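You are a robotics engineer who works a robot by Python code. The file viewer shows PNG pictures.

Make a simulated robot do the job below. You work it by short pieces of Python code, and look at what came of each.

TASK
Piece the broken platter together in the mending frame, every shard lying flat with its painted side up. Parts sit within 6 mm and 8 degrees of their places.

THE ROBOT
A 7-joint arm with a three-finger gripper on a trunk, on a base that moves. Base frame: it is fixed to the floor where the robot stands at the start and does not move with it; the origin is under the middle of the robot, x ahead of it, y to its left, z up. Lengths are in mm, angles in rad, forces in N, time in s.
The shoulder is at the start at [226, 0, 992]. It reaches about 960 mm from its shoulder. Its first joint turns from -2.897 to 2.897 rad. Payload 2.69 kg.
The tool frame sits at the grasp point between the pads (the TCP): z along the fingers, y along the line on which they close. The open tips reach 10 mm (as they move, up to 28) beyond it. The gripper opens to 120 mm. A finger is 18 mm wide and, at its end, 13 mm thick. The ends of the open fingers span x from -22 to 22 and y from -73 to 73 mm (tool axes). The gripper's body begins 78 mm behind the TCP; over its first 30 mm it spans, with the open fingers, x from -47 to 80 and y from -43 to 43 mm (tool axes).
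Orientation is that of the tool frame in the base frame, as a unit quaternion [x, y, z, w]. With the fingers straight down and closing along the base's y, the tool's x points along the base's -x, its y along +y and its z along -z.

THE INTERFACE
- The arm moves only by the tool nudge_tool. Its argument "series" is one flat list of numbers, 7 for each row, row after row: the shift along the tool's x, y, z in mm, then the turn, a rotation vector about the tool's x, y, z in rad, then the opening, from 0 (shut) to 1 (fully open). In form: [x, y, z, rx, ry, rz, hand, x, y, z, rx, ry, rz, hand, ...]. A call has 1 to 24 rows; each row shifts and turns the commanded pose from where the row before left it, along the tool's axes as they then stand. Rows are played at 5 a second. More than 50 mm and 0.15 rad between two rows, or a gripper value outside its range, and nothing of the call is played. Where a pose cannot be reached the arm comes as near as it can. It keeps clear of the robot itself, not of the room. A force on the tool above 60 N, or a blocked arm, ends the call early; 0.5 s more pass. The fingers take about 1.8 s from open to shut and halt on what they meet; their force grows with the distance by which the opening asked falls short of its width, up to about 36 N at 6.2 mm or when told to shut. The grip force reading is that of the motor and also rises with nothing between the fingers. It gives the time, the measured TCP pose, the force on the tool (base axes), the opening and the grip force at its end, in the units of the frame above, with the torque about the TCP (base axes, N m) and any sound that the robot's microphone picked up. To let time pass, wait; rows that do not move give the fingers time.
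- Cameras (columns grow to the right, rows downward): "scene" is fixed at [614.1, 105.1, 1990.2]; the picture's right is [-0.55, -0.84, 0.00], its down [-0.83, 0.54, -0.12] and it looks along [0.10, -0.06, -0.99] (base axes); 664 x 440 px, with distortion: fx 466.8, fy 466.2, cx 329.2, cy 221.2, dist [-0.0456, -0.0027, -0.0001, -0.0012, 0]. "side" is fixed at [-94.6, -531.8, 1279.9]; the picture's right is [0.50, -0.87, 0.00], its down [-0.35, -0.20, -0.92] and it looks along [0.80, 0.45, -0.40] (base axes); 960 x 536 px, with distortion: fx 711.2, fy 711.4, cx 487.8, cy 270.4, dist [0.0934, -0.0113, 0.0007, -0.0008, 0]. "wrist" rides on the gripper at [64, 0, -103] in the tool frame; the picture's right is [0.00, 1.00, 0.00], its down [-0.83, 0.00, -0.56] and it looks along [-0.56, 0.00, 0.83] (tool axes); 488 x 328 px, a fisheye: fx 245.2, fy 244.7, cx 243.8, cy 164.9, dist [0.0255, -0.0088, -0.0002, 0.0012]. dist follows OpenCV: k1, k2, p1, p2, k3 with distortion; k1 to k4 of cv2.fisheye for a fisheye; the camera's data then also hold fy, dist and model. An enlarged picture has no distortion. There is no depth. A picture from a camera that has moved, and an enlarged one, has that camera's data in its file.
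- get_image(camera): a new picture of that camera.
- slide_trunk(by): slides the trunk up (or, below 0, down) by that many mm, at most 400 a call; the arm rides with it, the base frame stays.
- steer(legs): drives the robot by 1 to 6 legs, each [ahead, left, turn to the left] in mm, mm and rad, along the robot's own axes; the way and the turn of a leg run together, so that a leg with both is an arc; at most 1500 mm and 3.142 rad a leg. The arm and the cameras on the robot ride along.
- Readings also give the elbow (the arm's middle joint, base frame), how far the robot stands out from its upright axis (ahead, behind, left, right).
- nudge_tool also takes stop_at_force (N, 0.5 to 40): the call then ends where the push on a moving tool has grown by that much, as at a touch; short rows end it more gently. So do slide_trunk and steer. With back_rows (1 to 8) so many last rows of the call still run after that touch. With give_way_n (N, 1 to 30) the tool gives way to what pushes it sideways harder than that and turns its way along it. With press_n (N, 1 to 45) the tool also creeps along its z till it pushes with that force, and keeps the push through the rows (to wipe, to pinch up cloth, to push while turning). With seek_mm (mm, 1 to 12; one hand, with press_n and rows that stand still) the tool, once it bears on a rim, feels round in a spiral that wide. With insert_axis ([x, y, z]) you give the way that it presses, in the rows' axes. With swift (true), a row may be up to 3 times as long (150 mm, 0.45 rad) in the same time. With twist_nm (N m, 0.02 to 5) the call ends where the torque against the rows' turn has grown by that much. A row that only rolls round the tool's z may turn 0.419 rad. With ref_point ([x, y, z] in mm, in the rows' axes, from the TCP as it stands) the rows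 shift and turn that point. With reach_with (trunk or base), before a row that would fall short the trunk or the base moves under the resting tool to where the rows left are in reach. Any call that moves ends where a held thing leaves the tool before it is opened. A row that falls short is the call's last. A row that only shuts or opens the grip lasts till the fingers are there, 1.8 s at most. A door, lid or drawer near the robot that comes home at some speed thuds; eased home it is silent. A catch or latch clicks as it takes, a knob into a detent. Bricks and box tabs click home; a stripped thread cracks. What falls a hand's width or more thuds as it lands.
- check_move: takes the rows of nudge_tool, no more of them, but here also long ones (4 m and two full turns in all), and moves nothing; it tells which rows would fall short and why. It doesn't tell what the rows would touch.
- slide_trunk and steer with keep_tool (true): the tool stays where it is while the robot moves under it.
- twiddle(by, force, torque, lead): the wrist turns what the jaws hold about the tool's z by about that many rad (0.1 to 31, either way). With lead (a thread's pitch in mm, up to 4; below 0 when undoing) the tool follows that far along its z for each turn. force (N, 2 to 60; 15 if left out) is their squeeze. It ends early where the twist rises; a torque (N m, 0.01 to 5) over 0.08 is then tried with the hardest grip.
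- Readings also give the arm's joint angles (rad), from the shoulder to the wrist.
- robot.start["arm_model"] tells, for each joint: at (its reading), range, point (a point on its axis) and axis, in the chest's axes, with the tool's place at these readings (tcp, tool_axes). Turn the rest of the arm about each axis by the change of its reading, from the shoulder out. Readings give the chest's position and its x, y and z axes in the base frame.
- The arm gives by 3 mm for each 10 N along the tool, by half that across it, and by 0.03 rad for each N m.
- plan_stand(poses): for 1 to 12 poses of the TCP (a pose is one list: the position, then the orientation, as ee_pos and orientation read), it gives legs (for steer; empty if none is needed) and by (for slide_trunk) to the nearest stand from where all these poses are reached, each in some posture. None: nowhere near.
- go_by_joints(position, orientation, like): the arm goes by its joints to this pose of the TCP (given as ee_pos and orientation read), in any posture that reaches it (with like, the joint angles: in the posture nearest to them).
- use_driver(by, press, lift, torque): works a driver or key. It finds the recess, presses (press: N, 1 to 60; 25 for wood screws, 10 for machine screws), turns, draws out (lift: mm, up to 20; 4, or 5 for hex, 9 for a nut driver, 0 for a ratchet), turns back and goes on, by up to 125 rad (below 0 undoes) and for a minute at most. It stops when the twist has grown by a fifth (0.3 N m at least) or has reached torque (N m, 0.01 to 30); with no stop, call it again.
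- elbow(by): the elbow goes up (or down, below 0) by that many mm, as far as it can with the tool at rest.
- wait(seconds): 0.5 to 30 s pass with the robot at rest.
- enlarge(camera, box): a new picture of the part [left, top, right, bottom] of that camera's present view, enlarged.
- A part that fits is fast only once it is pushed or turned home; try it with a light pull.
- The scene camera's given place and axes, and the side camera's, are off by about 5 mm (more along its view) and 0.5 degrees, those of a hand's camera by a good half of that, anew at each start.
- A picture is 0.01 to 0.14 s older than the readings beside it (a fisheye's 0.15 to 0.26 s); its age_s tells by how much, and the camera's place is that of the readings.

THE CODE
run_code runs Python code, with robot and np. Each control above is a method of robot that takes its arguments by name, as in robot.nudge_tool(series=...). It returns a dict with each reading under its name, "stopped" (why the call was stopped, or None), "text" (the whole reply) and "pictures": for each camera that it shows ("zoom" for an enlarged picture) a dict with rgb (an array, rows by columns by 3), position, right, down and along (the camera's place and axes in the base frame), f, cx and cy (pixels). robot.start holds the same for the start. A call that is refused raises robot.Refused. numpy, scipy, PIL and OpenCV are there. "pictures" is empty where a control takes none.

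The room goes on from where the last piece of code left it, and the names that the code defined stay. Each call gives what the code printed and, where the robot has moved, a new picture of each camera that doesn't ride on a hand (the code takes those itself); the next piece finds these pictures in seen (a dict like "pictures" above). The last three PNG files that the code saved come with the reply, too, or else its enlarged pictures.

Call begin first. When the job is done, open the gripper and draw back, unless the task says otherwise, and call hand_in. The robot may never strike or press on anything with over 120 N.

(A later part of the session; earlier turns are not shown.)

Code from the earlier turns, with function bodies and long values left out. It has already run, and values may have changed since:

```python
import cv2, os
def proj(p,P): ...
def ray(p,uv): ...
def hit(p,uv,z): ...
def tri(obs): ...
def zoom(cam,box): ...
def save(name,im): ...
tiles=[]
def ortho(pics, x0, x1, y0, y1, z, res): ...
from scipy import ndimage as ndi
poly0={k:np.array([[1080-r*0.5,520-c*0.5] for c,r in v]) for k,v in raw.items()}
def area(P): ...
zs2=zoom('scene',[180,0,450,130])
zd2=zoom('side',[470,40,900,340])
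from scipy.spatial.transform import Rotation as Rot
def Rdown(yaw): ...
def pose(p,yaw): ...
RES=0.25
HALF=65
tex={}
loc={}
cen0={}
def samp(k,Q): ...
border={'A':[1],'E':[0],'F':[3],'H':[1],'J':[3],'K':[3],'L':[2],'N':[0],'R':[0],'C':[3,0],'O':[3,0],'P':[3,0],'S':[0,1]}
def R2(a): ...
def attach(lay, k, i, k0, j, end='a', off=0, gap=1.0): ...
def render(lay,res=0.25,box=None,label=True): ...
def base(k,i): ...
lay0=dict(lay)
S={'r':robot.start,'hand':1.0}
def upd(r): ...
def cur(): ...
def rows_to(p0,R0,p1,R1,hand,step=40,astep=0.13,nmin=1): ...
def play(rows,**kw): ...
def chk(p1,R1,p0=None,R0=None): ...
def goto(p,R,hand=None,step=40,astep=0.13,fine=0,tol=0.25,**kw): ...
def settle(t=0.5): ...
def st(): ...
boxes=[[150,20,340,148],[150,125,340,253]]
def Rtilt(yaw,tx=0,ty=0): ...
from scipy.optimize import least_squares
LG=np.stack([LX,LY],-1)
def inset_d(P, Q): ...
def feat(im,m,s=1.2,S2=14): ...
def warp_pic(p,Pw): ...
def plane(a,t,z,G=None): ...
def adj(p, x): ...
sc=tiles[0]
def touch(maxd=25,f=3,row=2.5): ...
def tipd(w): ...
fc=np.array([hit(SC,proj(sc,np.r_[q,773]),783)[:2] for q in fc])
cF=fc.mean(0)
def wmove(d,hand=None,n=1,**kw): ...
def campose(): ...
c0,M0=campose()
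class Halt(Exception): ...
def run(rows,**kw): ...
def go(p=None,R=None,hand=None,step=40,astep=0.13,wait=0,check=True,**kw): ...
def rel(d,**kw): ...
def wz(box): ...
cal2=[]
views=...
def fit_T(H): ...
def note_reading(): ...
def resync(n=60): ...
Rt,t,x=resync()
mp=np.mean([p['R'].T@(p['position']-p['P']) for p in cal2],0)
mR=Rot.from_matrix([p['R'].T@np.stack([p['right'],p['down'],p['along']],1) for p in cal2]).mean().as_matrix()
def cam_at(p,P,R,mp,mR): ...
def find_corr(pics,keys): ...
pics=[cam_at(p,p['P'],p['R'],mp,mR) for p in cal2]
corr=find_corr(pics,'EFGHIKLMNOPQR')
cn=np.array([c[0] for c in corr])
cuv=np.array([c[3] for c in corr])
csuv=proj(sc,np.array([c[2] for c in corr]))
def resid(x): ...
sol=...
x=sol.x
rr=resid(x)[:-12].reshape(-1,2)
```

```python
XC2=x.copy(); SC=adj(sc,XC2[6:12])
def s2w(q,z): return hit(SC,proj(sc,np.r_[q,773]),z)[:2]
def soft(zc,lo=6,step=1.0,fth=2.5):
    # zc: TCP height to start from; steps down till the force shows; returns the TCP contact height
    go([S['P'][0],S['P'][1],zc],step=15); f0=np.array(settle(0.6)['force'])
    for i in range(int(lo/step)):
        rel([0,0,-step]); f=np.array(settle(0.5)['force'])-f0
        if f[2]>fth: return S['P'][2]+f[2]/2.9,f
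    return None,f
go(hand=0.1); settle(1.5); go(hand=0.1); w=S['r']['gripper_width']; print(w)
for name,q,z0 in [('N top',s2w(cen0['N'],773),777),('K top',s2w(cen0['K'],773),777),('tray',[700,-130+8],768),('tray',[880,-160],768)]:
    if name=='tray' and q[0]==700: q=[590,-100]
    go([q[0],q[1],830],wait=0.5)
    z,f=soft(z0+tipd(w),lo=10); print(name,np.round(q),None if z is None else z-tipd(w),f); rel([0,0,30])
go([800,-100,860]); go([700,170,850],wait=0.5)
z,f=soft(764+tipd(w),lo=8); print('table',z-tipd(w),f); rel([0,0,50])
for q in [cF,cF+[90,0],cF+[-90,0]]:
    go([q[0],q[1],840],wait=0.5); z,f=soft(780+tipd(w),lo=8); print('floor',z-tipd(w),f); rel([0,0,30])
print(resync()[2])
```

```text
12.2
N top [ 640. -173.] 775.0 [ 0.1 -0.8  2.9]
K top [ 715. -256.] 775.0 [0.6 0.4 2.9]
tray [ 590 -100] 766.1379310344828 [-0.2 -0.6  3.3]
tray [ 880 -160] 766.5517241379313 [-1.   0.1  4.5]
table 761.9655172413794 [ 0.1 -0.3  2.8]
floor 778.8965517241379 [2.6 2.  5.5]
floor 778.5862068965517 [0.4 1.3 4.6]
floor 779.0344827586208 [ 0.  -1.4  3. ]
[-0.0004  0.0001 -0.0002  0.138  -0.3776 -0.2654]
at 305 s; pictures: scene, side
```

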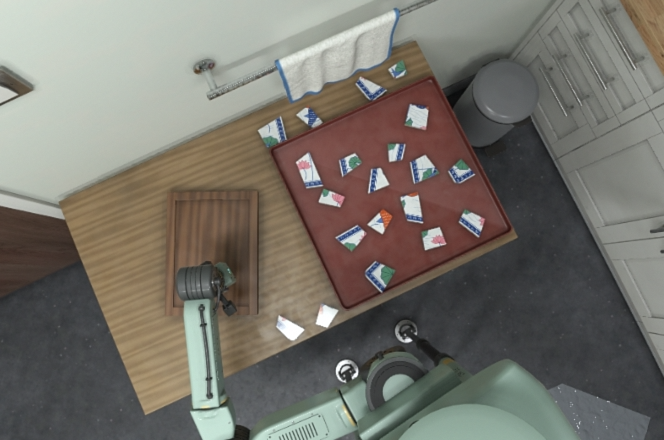

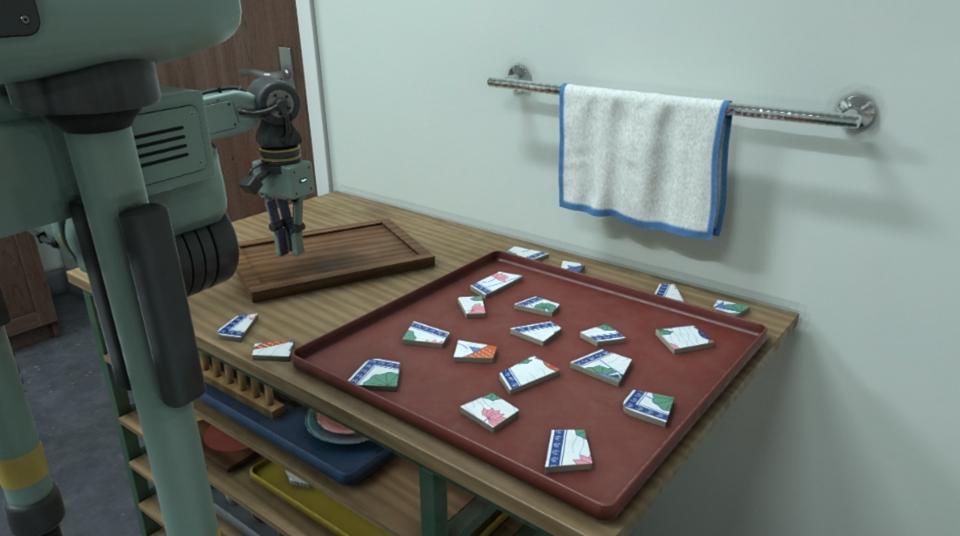

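```python
ZTAB,ZTRAY,ZFL,TH=761.7,765.9,778.5,8.8
tiles_c=[adj(p,XC2[6:12]) for p in tiles]
q=adj(pics[0],XC2[:6]); MP=pics[0]['R'].T@(q['position']-pics[0]['P']); MR=pics[0]['R'].T@np.stack([q['right'],q['down'],q['along']],1); print(MP)
def wcam(p): return cam_at(p,p['P'],p['R'],MP,MR)
def mosaic(pics,Pw):
    out=np.zeros(Pw.shape[:-1]+(3,),np.uint8); best=np.zeros(Pw.shape[:-1])
    for p in pics:
        uv=proj(p,Pw).astype(np.float32); h,w=p['rgb'].shape[:2]
        m=np.minimum(np.minimum(uv[...,0],w-1-uv[...,0]),np.minimum(uv[...,1],h-1-uv[...,1]))
        if 'box' in p: m=np.minimum(m,p['cy']+0.36*p['f']-uv[...,1])
        if m.max()<=0: continue
        im=cv2.remap(p['rgb'],uv[...,0],uv[...,1],cv2.INTER_CUBIC); s=m>best; out[s]=im[s]; best[s]=m[s]
    return out,best>0
def sampim(im,Q): 
    Q=Q.astype(np.float32); return cv2.remap(im,(HALF-Q[...,1])/RES,(HALF-Q[...,0])/RES,cv2.INTER_LINEAR)
def fit_edge(im,A,B,rng=1.6,s0=0.06,s1=0.94):
    L=np.linalg.norm(B-A); u=(B-A)/L; n=np.array([u[1],-u[0]]); s=np.linspace(s0,s1,60); d=np.arange(-4,4.01,0.05)
    Q=A+s[:,None,None]*L*u+d[None,:,None]*n; V=sampim(im.astype(np.float32),Q)
    V=ndi.gaussian_filter1d(V,4,axis=1,order=1)*20
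    lum=-(V@np.array([0.3,0.45,0.25])); sco=np.maximum(lum,0)+0.25*np.linalg.norm(V,axis=-1)
    best=(-1,0,0); ds=np.arange(-rng,rng+0.01,0.05)
    for a in ds:
        idx=np.round((a+(ds[:,None]-a)*s[None,:]+4)/0.05).astype(int); v=sco[np.arange(60)[None,:],idx].mean(1); j=v.argmax()
        if v[j]>best[0]: best=(v[j],a,ds[j])
    return A+best[1]*n,B+best[2]*n,best
def isect(l1,l2):
    t=np.linalg.solve(np.stack([l1[1]-l1[0],l2[0]-l2[1]],1),l2[0]-l1[0]); return l1[0]+t[0]*(l1[1]-l1[0])
def fit_poly(im,P,k,rng=1.6):
    ls=[]
    for i in range(4):
        s0,s1=0.06,0.94; b=border.get(k,[])
        if len(b)==2:
            if i==b[0]: s1=0.7
            if i==b[1]: s0=0.3
        ls.append(fit_edge(im,P[i],P[(i+1)%4],rng,s0,s1))
    return np.array([isect(ls[i-1],ls[i]) for i in range(4)]),[l[2] for l in ls]
W={}
texS,locS=dict(tex),dict(loc)
for k in poly0:
    z=(ZTAB if k in 'ABCDST' else ZTRAY)+TH
    P=np.array([s2w(q,z) for q in poly0[k]]); c=P.mean(0)
    im,_=mosaic(tiles_c,plane(0,c,z)); Pn,info=fit_poly(im,P-c,k); Pn,info=fit_poly(im,Pn,k,0.8)
    W[k]=dict(a=0.,t=c,z=z); loc[k]=Pn; tex[k]=im
def sheet(keys):
    ims=[]
    for k in keys:
        im=tex[k].copy(); uv=np.stack([(HALF-loc[k][:,1])/RES,(HALF-loc[k][:,0])/RES],1)
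        cv2.polylines(im,[np.round(uv*16).astype(np.int32)],True,(255,0,255),1,cv2.LINE_AA,4); im=im[50:-50,50:-50].copy(); cv2.putText(im,k,(5,25),0,1,(255,255,0),2); ims.append(im)
    while len(ims)%5: ims.append(ims[0]*0)
    return np.vstack([np.hstack(ims[i:i+5]) for i in range(0,len(ims),5)])
save('a.png',sheet(list(poly0)))
ims=[]
for q in fc:
    im,_=mosaic(tiles_c,plane(0,q,784.5,LG*0.25)); ims.append(im)
save('b.png',np.clip(np.hstack(ims)*1.6,0,255))
```

```text
[  63.065    -0.8543 -110.4093]
at 305 s; pictures: none, as the robot has not moved
```

View /workdir/runs/start0/a.png

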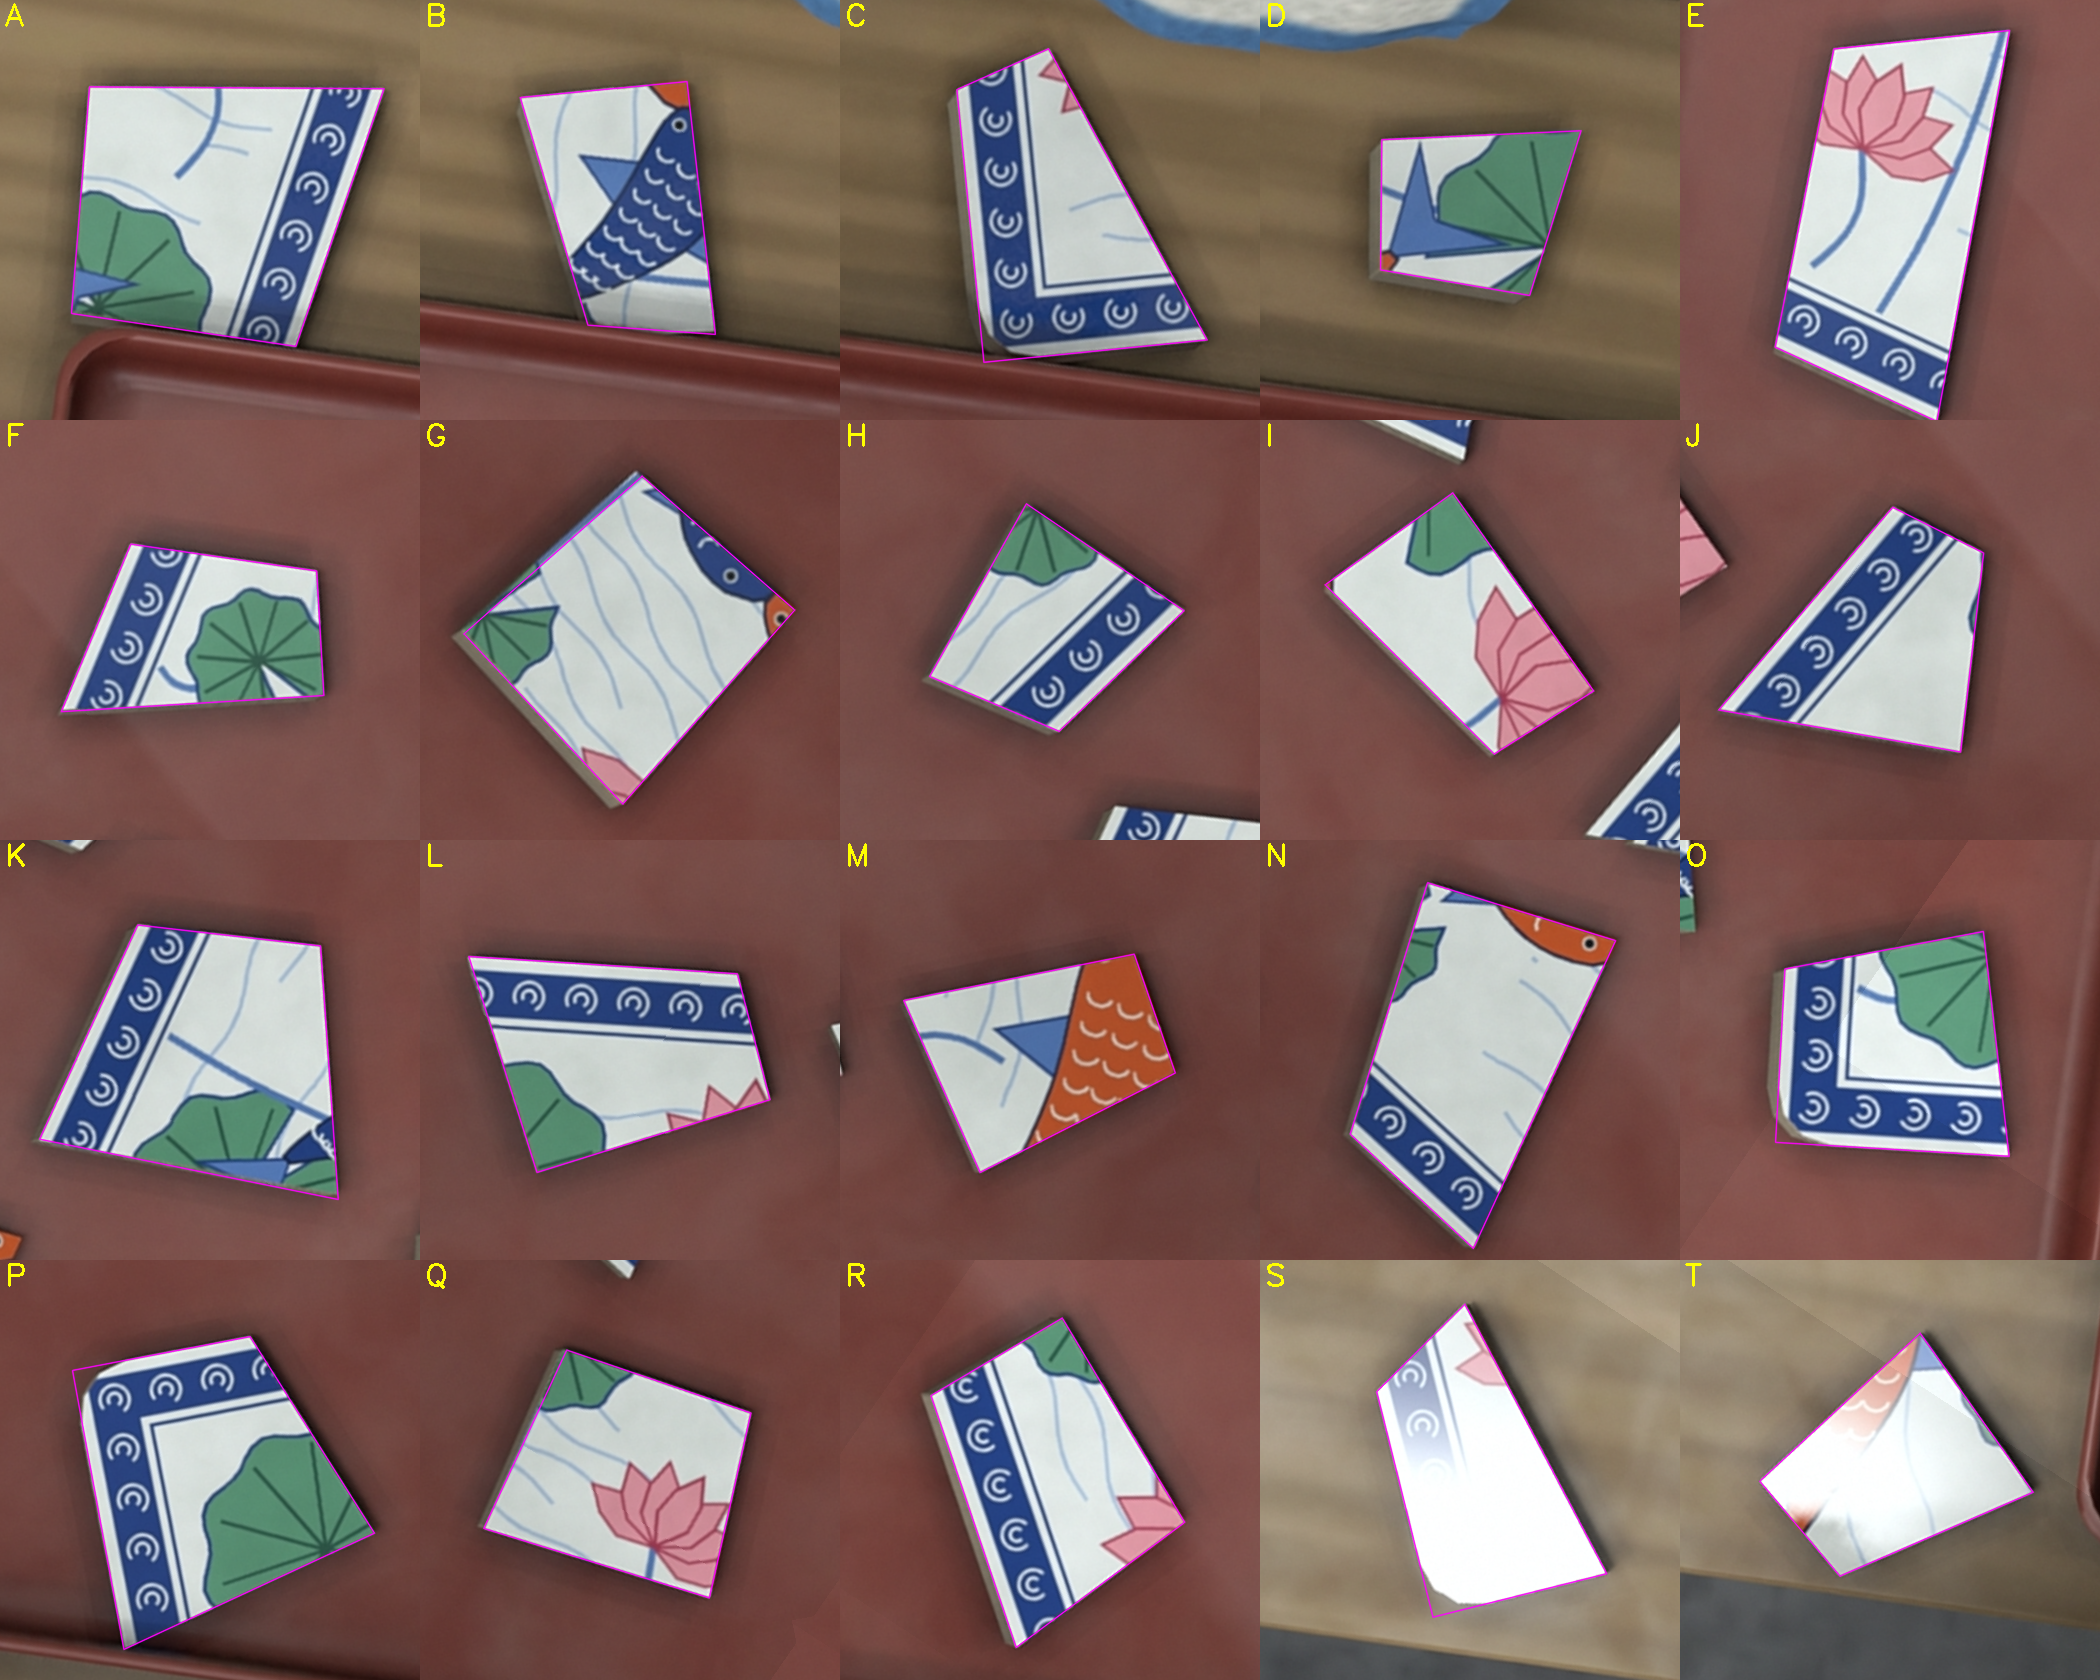

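View /workdir/runs/start0/b.png

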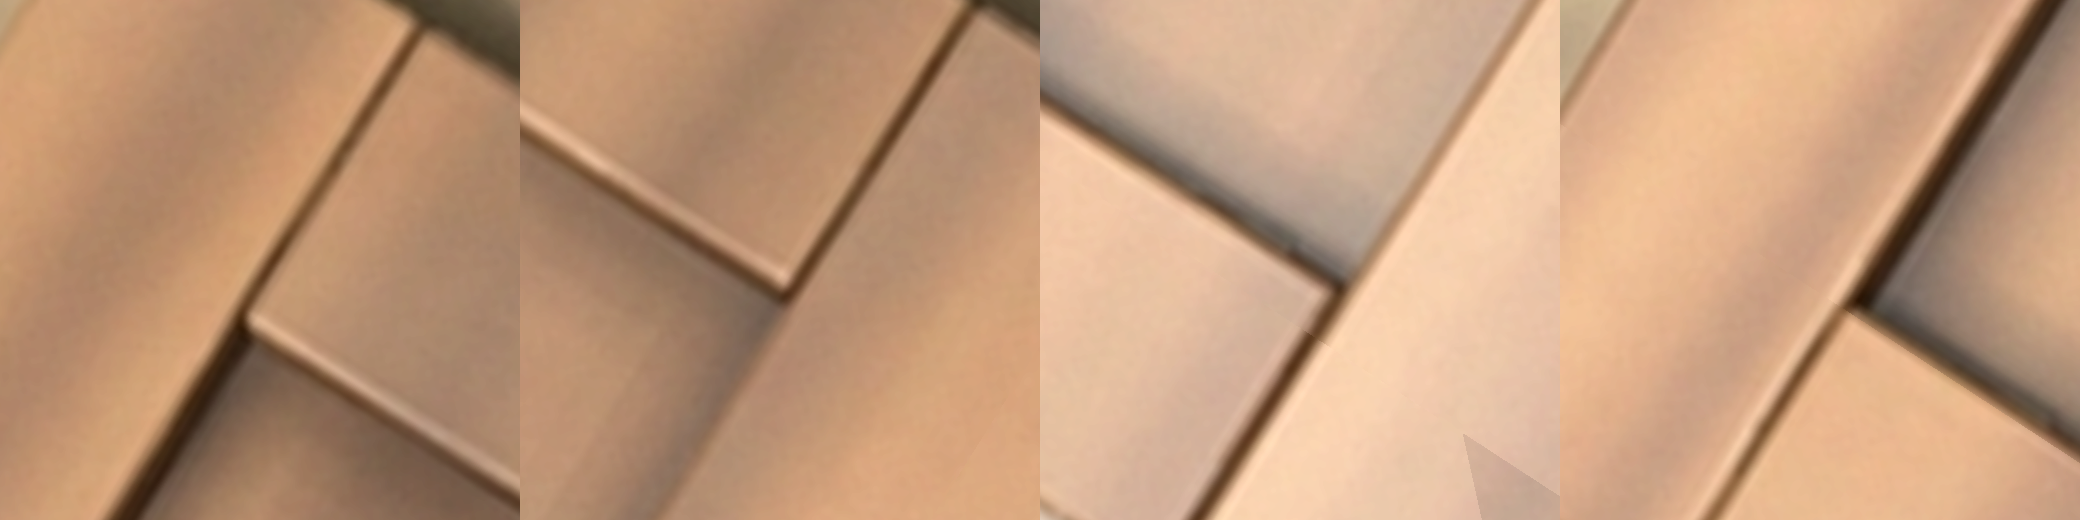

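```python
FC=fc+np.array([[(260-r)*0.0625,(260-c)*0.0625] for c,r in [(243,330),(267,300),(302,290),(290,305)]])
print(FC,np.linalg.norm(FC-np.roll(FC,-1,0),axis=1),np.linalg.norm(FC[0]-FC[2]),np.linalg.norm(FC[1]-FC[3]))
def shift_edge(k,i,d0,d1):
    P=loc[k]; ls=[(P[j].copy(),P[(j+1)%4].copy()) for j in range(4)]; u=ls[i][1]-ls[i][0]; n=np.array([u[1],-u[0]])/np.linalg.norm(u)
    ls[i]=(ls[i][0]+d0*n,ls[i][1]+d1*n); loc[k]=np.array([isect(ls[j-1],ls[j]) for j in range(4)])
shift_edge('G',3,1.4,0.9)
KEYS=list(poly0)
def tf(k,pose): return loc[k]@R2(pose[0]).T+pose[1]
def adjacency(lay,dmax=8):
    out=[]
    for ia,a in enumerate(KEYS):
        for b in KEYS[ia+1:]:
            Pa,Pb=tf(a,lay[a]),tf(b,lay[b])
            for i in range(4):
                A,B=Pa[i],Pa[(i+1)%4]; L=np.linalg.norm(B-A); u=(B-A)/L; n=np.array([u[1],-u[0]])
                for j in range(4):
                    C,D=Pb[j],Pb[(j+1)%4]; v=(C-D)/np.linalg.norm(C-D)
                    if u@v<np.cos(np.radians(9)): continue
                    s0,s1=max(0,(D-A)@u),min(L,(C-A)@u)
                    if s1-s0<7: continue
                    m=A+u*(s0+s1)/2; d=np.cross(np.r_[v,0],np.r_[m-D,0])[2]
                    if abs(d)<dmax: out.append((a,i,b,j,s0/L,s1/L))
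    return out
side={'S':{0:'l',1:'b'},'E':{0:'b'},'F':{3:'b'},'N':{0:'b'},'K':{3:'b'},'O':{3:'b',0:'r'},'A':{1:'r'},'C':{3:'r',0:'t'},'H':{1:'t'},'R':{0:'t'},'L':{2:'t'},'P':{3:'t',0:'l'},'J':{3:'l'}}
def fit_layout(lay,ADJ,g=None,WH=None):
    def un(x): return {k:(x[3*i],x[3*i+1:3*i+3]) for i,k in enumerate(KEYS)}
    def f(x):
        l=un(x); Ps={k:tf(k,l[k]) for k in KEYS}; gg=x[60] if g is None else g; Wd,Ht=x[61:63] if WH is None else WH; o=[]
        for a,i,b,j,s0,s1 in ADJ:
            A,B=Ps[a][i],Ps[a][(i+1)%4]; C,D=Ps[b][j],Ps[b][(j+1)%4]; v=(D-C)/np.linalg.norm(D-C); n=np.array([v[1],-v[0]])
            o+=[(A+s*(B-A)-C)@n-gg for s in (s0,s1)]
        for k,d in side.items():
            for i,sd in d.items():
                for q in (Ps[k][i],Ps[k][(i+1)%4]): o.append({'l':q[0]+Wd/2,'r':q[0]-Wd/2,'b':q[1]+Ht/2,'t':q[1]-Ht/2}[sd])
        return np.array(o)
    x0=np.r_[np.concatenate([np.r_[lay[k][0],lay[k][1]] for k in KEYS]),1,280,195]
    s=least_squares(f,x0); return un(s.x),s.x[60:],f(s.x)
lay={k:(a,t-[139,96]) for k,(a,t) in lay0.items()}
ADJ=adjacency(lay); lay,e,r=fit_layout(lay,ADJ,g=0.8); ADJ=adjacency(lay,4); print(len(ADJ))
for g in (0,0.5,1.0,1.5,None):
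    l2,e,r=fit_layout(lay,ADJ,g=g); print(g,e,r.std(),np.abs(r).max())
lay,e,r=fit_layout(lay,ADJ,g=0.5)
save('a.png',render(lay,res=0.18))
```

```text
[[1000.1346  345.0436]
 [ 895.3692  178.8389]
 [ 657.7148  329.1811]
 [ 762.7242  495.5175]] [196.4683 281.2159 196.7099 281.0802] 342.78702429556694 343.3366400163619
42
0 [1638.007   278.549   195.3712] 0.2693451958541573 1.961803699787614
0.5 [546.6912 280.9588 196.6041] 0.2724566118597985 1.9950747106731899
1.0 [2729.4351  283.3697  197.8364] 0.28308156745553487 2.028395765422637
1.5 [-544.762   285.7818  199.0683] 0.3003902034942938 2.061769160932337
None [  0.0507 278.7932 195.4962] 0.2693048171991579 1.9651729289980797
at 305 s; pictures: a.png
```

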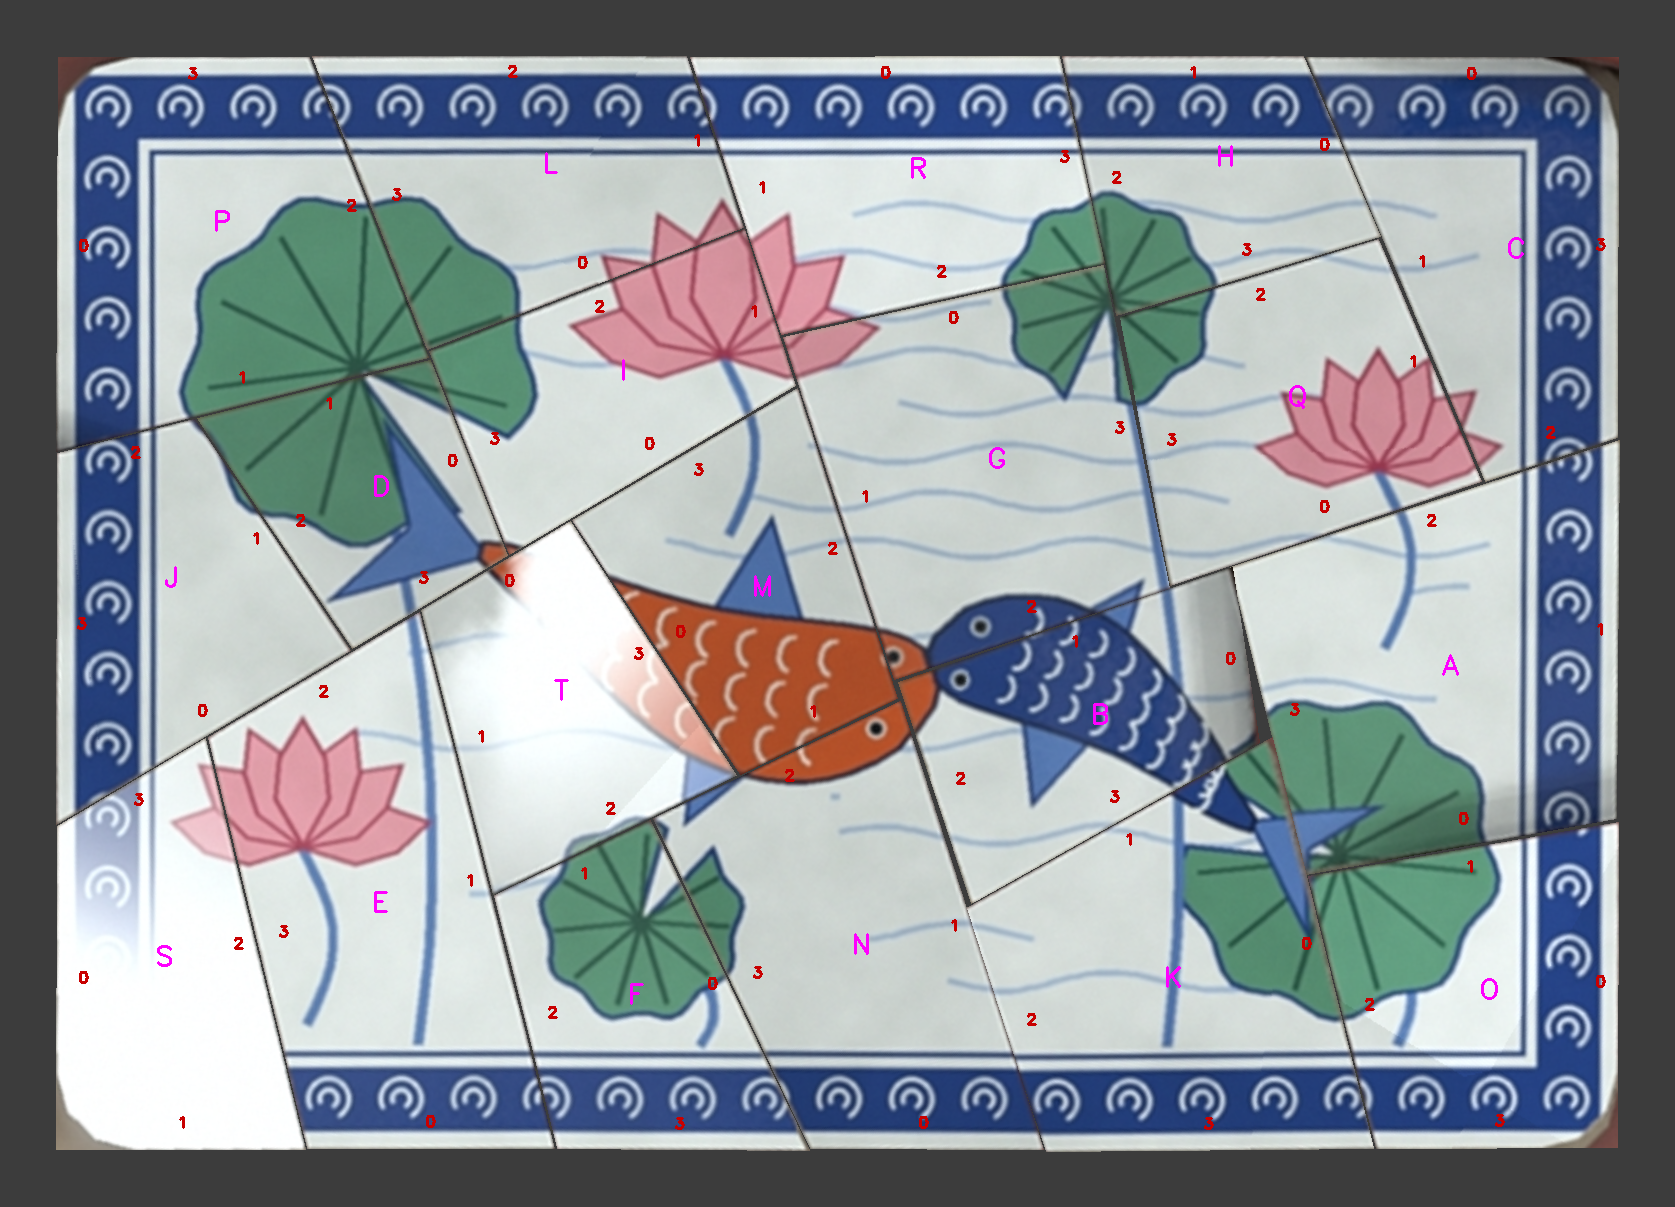

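```python
def com(P):
    Q=np.roll(P,-1,0); c=P[:,0]*Q[:,1]-P[:,1]*Q[:,0]; return ((P+Q)*c[:,None]).sum(0)/(3*c.sum())
def grip_geom(k,i,dx=0):
    P=loc[k]; A,B=P[i],P[(i+1)%4]; L=np.linalg.norm(B-A); u=(B-A)/L; n=np.array([u[1],-u[0]])
    Q=np.stack([(P-A)@u,(P-A)@n],1); cm=com(Q); C,D=Q[(i+2)%4],Q[(i+3)%4]
    b=border.get(k,[]); lo,hi,lo2,hi2=0,L,D[0],C[0]
    if len(b)==2:
        if i==b[0]: hi-=9
        if i==b[1]: lo+=9
        if (i+2)%4==b[0]: lo2+=9
        if (i+2)%4==b[1]: hi2-=9
    sl=(C[1]-D[1])/(C[0]-D[0]); phi=np.degrees(np.arctan(sl)); sg=-np.sign(sl)
    best=None
    for x in np.arange(-20,100,0.5):
        xc=x+sg*9
        m=min(x-4-lo,hi-(x+4)); m2=min(xc-lo2,hi2-xc)
        if abs(phi)<2.5: m2=min(x-lo2,hi2-x)
        cost=abs(x+sg*3-cm[0])*0.3+max(0,11-m)*1.5+max(0,4-m2)*2
        if best is None or cost<best[0]: best=(cost,x,m,m2)
    cost,x,m,m2=best; x+=dx
    xs=np.clip([x-9,x+9],D[0],C[0]); w=-min(D[1]+sl*(xs-D[0]))
    return dict(k=k,i=i,c=A+u*x-n*w/2,a=np.arctan2(u[1],u[0]),w=w,phi=phi,m=m,m2=m2,off=x-cm[0],cost=cost+abs(phi)*0.5)
for k in KEYS:
    print(k,' | '.join('e%d w%.0f phi%.0f m%.0f/%.0f off%.0f c%.1f'%(i,g['w'],g['phi'],g['m'],g['m2'],g['off'],g['cost']) for i in range(4) for g in [grip_geom(k,i)]))
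FA=np.arctan2(*((FC[1]-FC[2]+FC[0]-FC[3])[::-1])); FT=FC.mean(0); print(np.degrees(FA),FT)
for p in ([556,272,800],[529,174,800],[543,-3,800]):
    print(p,chk(p,S['R'])['text'])
```

```text
A e0 w62 phi-8 m24/32 off-3 c4.0 | e1 w67 phi-14 m20/12 off-3 c7.2 | e2 w63 phi8 m25/14 off3 c4.0 | e3 w67 phi14 m23/26 off3 c7.2
B e0 w62 phi-10 m4/4 off-0 c17.2 | e1 w38 phi-10 m28/23 off-3 c5.1 | e2 w61 phi10 m16/13 off3 c4.8 | e3 w38 phi10 m19/19 off3 c5.1
C e0 w75 phi-18 m-2/4 off-11 c31.0 | e1 w45 phi23 m33/6 off3 c11.5 | e2 w79 phi18 m8/10 off-4 c14.9 | e3 w45 phi-23 m22/26 off-3 c11.5
D e0 w39 phi-12 m13/18 off-3 c6.2 | e1 w46 phi-17 m10/4 off-4 c11.5 | e2 w39 phi12 m15/7 off3 c6.2 | e3 w46 phi17 m11/11 off1 c9.0
E e0 w94 phi-31 m4/4 off-5 c27.8 | e1 w43 phi1 m43/35 off3 c0.3 | e2 w93 phi31 m-1/4 off7 c34.9 | e3 w43 phi-1 m30/48 off-3 c0.3
F e0 w39 phi12 m23/10 off3 c5.9 | e1 w62 phi26 m11/7 off-1 c14.1 | e2 w39 phi-12 m19/26 off-3 c5.9 | e3 w57 phi-26 m-0/4 off-10 c32.5
G e0 w63 phi-6 m22/18 off-3 c2.9 | e1 w56 phi6 m25/21 off3 c3.2 | e2 w63 phi6 m18/21 off3 c2.9 | e3 w56 phi-6 m22/24 off-3 c3.2
H e0 w48 phi11 m11/6 off-3 c7.4 | e1 w44 phi-17 m11/10 off-2 c8.7 | e2 w47 phi-11 m18/12 off-3 c5.6 | e3 w43 phi17 m19/13 off3 c8.4
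I e0 w36 phi10 m21/19 off3 c4.8 | e1 w60 phi-3 m10/4 off3 c6.3 | e2 w36 phi-10 m25/23 off-3 c4.8 | e3 w60 phi3 m15/11 off3 c1.7
J e0 w56 phi17 m10/4 off10 c11.8 | e1 w51 phi34 m19/15 off3 c17.1 | e2 w59 phi-17 m8/20 off-1 c12.9 | e3 w50 phi-34 m18/4 off-6 c17.9
K e0 w60 phi-5 m30/16 off-3 c2.5 | e1 w68 phi29 m20/10 off3 c14.3 | e2 w60 phi5 m15/30 off3 c2.5 | e3 w68 phi-29 m17/12 off-3 c14.4
L e0 w48 phi21 m26/22 off3 c10.5 | e1 w62 phi-3 m11/27 off-4 c1.7 | e2 w48 phi-21 m22/12 off-3 c10.6 | e3 w62 phi3 m15/4 off4 c1.7
M e0 w42 phi16 m20/19 off3 c7.9 | e1 w57 phi-5 m11/15 off-1 c3.0 | e2 w42 phi-16 m20/15 off-3 c7.9 | e3 w57 phi5 m15/7 off3 c2.5
N e0 w79 phi-26 m-1/4 off-5 c31.9 | e1 w45 phi-8 m38/27 off-3 c3.9 | e2 w80 phi26 m16/9 off3 c12.9 | e3 w45 phi8 m23/30 off3 c3.9
O e0 w52 phi-14 m12/15 off-3 c7.1 | e1 w55 phi10 m20/4 off3 c4.9 | e2 w52 phi14 m15/18 off3 c7.1 | e3 w55 phi-10 m12/18 off-3 c4.9
P e0 w61 phi-22 m18/14 off-3 c10.9 | e1 w65 phi14 m25/4 off4 c7.4 | e2 w61 phi22 m18/19 off3 c10.9 | e3 w65 phi-14 m11/22 off-3 c7.1
Q e0 w48 phi2 m22/22 off3 c0.9 | e1 w56 phi12 m15/15 off3 c6.2 | e2 w48 phi-2 m18/27 off-3 c0.9 | e3 w56 phi-12 m15/13 off-3 c6.2
R e0 w47 phi-12 m22/15 off-3 c6.2 | e1 w63 phi6 m13/6 off3 c3.1 | e2 w47 phi12 m26/26 off3 c6.1 | e3 w63 phi-6 m14/23 off-3 c3.1
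S e0 w39 phi-14 m20/25 off-3 c6.9 | e1 w72 phi-31 m1/4 off-5 c31.5 | e2 w39 phi14 m33/10 off3 c6.9 | e3 w71 phi31 m-8/4 off6 c45.4
T e0 w54 phi5 m11/9 off-3 c4.1 | e1 w43 phi-19 m16/13 off-3 c9.6 | e2 w53 phi-5 m18/10 off-3 c2.4 | e3 w43 phi19 m21/15 off3 c9.7
-32.342424751154 [828.9857 337.1453]
[556, 272, 800] would fall short: row 3 (row 3: joint 4 at its end (1 is at the shoulder); short by 19.0 mm and 0.0 rad; the last pose is in reach with the trunk moved by -100.0 mm; with reach_with the robot looks for a place from which the rows are in reach)
[529, 174, 800] would fall short: row 3 (row 3: joint 4 at its end (1 is at the shoulder); short by 91.0 mm and 0.0 rad; the last pose is in reach with the trunk moved by -200.0 mm; with reach_with the robot looks for a place from which the rows are in reach)
[543, -3, 800] would fall short: row 3, 4 (row 3: joint 4 at its end (1 is at the shoulder); short by 57.0 mm and 0.0 rad; the last pose is in reach with the trunk moved by -150.0 mm; with reach_with the robot looks for a place from which the rows are in reach)
at 305 s; pictures: scene, side
```

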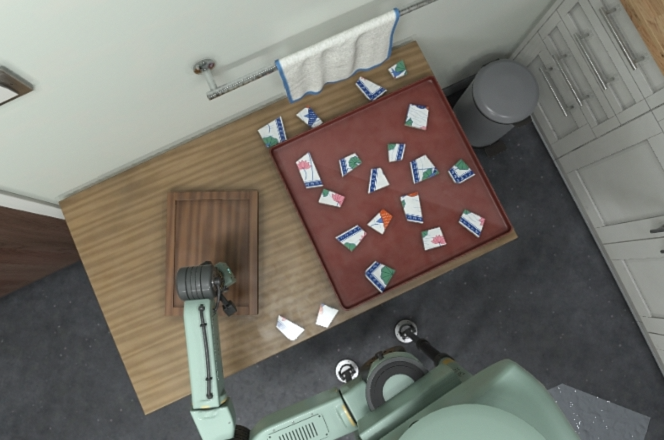

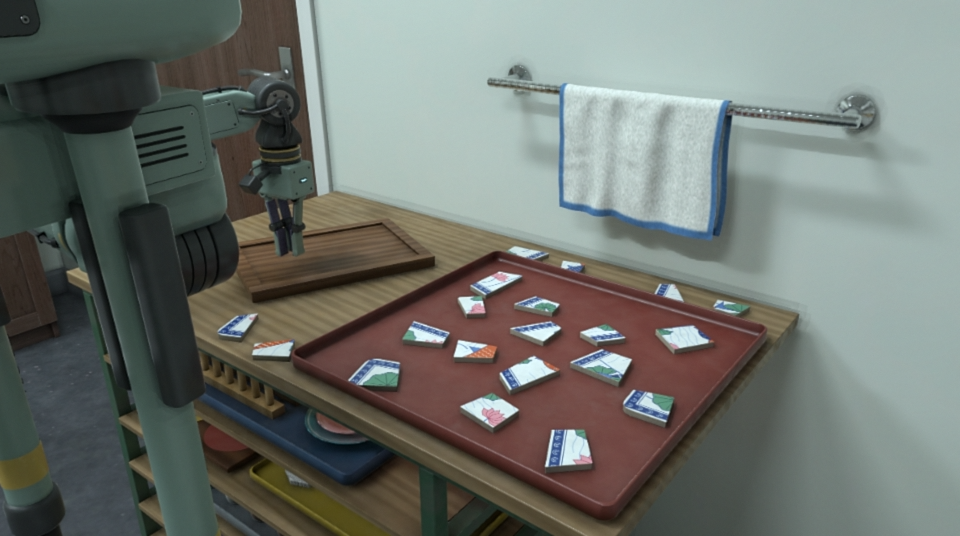

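```python
# side camera: fit to shard patterns
def reg(im,ok,k,mode=cv2.MOTION_EUCLIDEAN,search=0,ins=1.2):
    m=inset_d(loc[k],LG)>ins; W_=np.eye(2,3,dtype=np.float32)
    if search:
        n=int(search/RES); T=feat(tex[k],m); I=feat(im,ok)
        res=cv2.matchTemplate(I,T[n:-n,n:-n],cv2.TM_CCORR); iy,ix=np.unravel_index(res.argmax(),res.shape)
        return -np.array([iy-n,ix-n])*RES
sd=zoom('side',[380,230,760,490]); obs=[]
for k in 'EFGHIKLMNOQR':
    t=W[k]['t'].copy(); im,ok=warp_pic(sd,plane(0,t,W[k]['z'])); d=reg(im,ok,k,search=18)
    obs.append((np.r_[t,W[k]['z']],proj(sd,np.r_[t+d,W[k]['z']]))); print(k,d,end=' ')
f=lambda x:np.r_[np.concatenate([proj(adj(sd,x),X)-uv for X,uv in obs]),x[:3]/0.009*.5,x[3:]/np.array([5,5,12])*.5]
s=least_squares(f,np.zeros(6),loss='soft_l1',x_scale=[.001]*3+[1]*3); XSD=s.x; print(XSD,np.round(f(XSD)[:-6],1))
a_,b_=adj(zs2,XC2[6:12]),adj(zd2,XSD); pts={}
for n,a,b in [('rail end',(72,262),(135,73)),('towel bl',(274,281),(263,296)),('towel br',(516,168),(535,357)),('towel tl',(236,177),(268,79)),('towel tr',(534,45),(562,111)),('table corner',(580,125),(687,490)),('mount',(62,188),(191,68)),('tray corner',(615,214),(630,512))]:
    X,e=tri([(a_,a),(b_,b)]); pts[n]=X; print(n,X,e)
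hem=hit(a_,np.array([(274,281),(295,268),(315,258),(335,256),(348,247),(358,231),(380,229),(405,222),(420,213),(432,199),(455,198),(480,190),(500,180),(516,168)]),pts['towel bl'][2]/2+pts['towel br'][2]/2)
rail=hit(a_,np.array([(75,262),(230,195),(545,55),(640,12)]),pts['rail end'][2]); print(rail)
v=rail[0]-rail[-1]; v=v[:2]/np.linalg.norm(v[:2]); WA=np.arctan2(v[1],v[0])-np.pi/2; print(np.degrees(WA))
wl=lambda P:np.asarray(P)[...,:2]@R2(WA)
print('hem',np.round(wl(hem)).T,'rail',np.round(wl(rail)).T,sep='\n')
for k in 'ABCD': print(k,np.round(wl(loc[k]+W[k]['t'])).tolist())
tr=hit(a_,np.array([(228,385),(400,305),(600,213)]),pts['tray corner'][2]); print('tray',wl(tr),'table corner',wl(pts['table corner']))
```

```text
E [4.75 3.75] F [5.5  3.75] G [6.75 3.5 ] H [5.5  3.25] I [4.75 3.25] K [5.25 3.25] L [4.25 2.75] M [4.5  2.75] N [4.75 3.  ] O [5.25 3.25] Q [4.5  2.75] R [4.5  2.75] [-0.0017 -0.0001  0.003   0.7329  0.4534 -4.9157] [ 0.4 -0.2  0.1  0.1 -0.2  0.2 -0.2 -0.2 -0.   0.   0.  -0.1 -0.1  0.  -0.2 -0.  -0.   0.   0.3  0.  -0.   0.2  0.1 -0.2]
rail end [1058.0346  121.028  1076.1231] [array([-0.9,  2.3]), array([ 2.1, -0.5])]
towel bl [1023.3471  -42.8931  875.3558] [array([-0.1,  0.4]), array([ 0.5, -0.1])]
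towel br [ 987.8797 -320.4402  875.1101] [array([-0.8,  1.2]), array([ 1.7, -0.5])]
towel tl [1041.1319  -34.2897 1084.9377] [array([-1.6,  3.5]), array([ 3.4, -1.1])]
towel tr [1001.7793 -314.1891 1086.0325] [array([-1.5,  2.3]), array([ 2.7, -1.2])]
table corner [1029.2007 -456.9224  759.9451] [array([-0.2,  0.3]), array([ 0.6, -0.1])]
mount [1121.3072   92.088  1074.2866] [array([0. , 0.1]), array([ 0.2, -0. ])]
tray corner [ 914.1813 -423.332   781.478 ] [array([ 1.3, -1.8]), array([-2.7,  1. ])]
[[1057.958   117.1457 1076.1231]
 [1036.2362  -25.5726 1076.1231]
 [ 994.0625 -323.9602 1076.1231]
 [ 981.6896 -416.1394 1076.1231]]
-8.139029001268181
hem
[[1019. 1023. 1024. 1017. 1020. 1032. 1024. 1020. 1022. 1031. 1021. 1018. 1019. 1024.]
 [ 102.   77.   53.   33.   17.    0.  -21.  -48.  -66.  -84. -107. -134. -158. -179.]]
rail
[[1031. 1029. 1030. 1031.]
 [ 266.  121. -180. -273.]]
A [[972.0, 204.0], [971.0, 147.0], [1038.0, 134.0], [1028.0, 207.0]]
B [[970.0, 69.0], [973.0, 37.0], [1034.0, 53.0], [1024.0, 94.0]]
C [[970.0, -109.0], [983.0, -163.0], [1050.0, -114.0], [1036.0, -92.0]]
D [[1004.0, -197.0], [1003.0, -235.0], [1045.0, -242.0], [1036.0, -193.0]]
tray [[ 967.5355  189.9782]
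 [ 969.9958  -22.0469]
 [ 971.8277 -272.5726]] table corner [1083.5231 -306.6104]
at 305 s; pictures: 610_zoom.png
```

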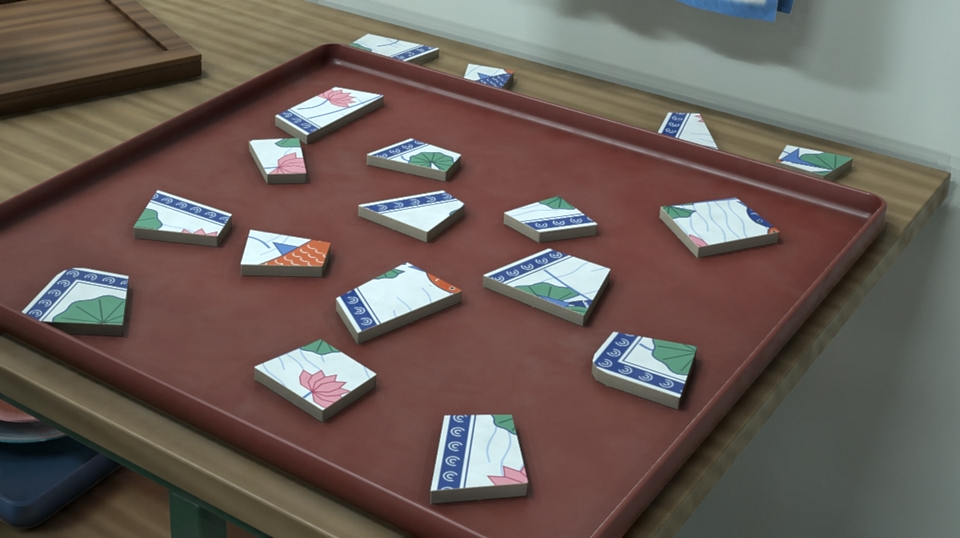

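```python
def yaw_of(R): return np.arctan2(R[1,0],R[0,0])
go([760,200,880]); go([720,-150,880],wait=0.5)
cpos=adj(sd,XSD)['position']; v=np.array([720,-150])-cpos[:2]; hd=np.arctan2(v[1],v[0]); ims=[]
for yw in (hd+np.pi,hd+np.pi/2):
    go(R=Rdown(yw),hand=0.55,wait=1.0)
    z=adj(zoom('side',[450,50,700,330]),XSD)
    u=np.array([np.sin(hd),-np.cos(hd),0]); a,h=np.meshgrid(np.arange(-130,130,0.4),np.arange(320,-40,-0.4))
    im,_=mosaic([z],S['P']+a[...,None]*u+h[...,None]*np.array([0,0,1.]))
    for t in range(-120,121,20): cv2.line(im,(int((t+130)/0.4),0),(int((t+130)/0.4),900),(255,255,0) if t==0 else (200,60,60),1); cv2.putText(im,str(t),(int((t+130)/0.4)-12,890),0,0.4,(255,255,0),1)
    for t in range(-20,320,20): cv2.line(im,(0,int((320-t)/0.4)),(20,int((320-t)/0.4)),(255,255,0),1); cv2.putText(im,str(t),(22,int((320-t)/0.4)+4),0,0.4,(255,255,0),1)
    ims.append(im); st()
save('a.png',np.hstack(ims))
```

```text
t 311.6 P [ 721.4 -153.7  877.4] yaw -154.7 z [ 0.0004 -0.002  -1.    ] F [0.4, 0.9, -0.9] w 66.1 0.2 q [-0.367, 1.902, 1.48, 1.918, -1.911, -1.539, -2.002] elb [684.7, 207.3, 1109.9]
t 315.6 P [ 721.7 -153.2  877.1] yaw 115.3 z [-0.0028 -0.0006 -1.    ] F [-1.2, -0.5, 0.0] w 66.1 0.1 q [-0.344, 1.744, 1.381, 1.918, -1.801, -1.688, -0.473] elb [698.3, 204.3, 1063.1]
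at 316 s; pictures: scene, side, a.png
```

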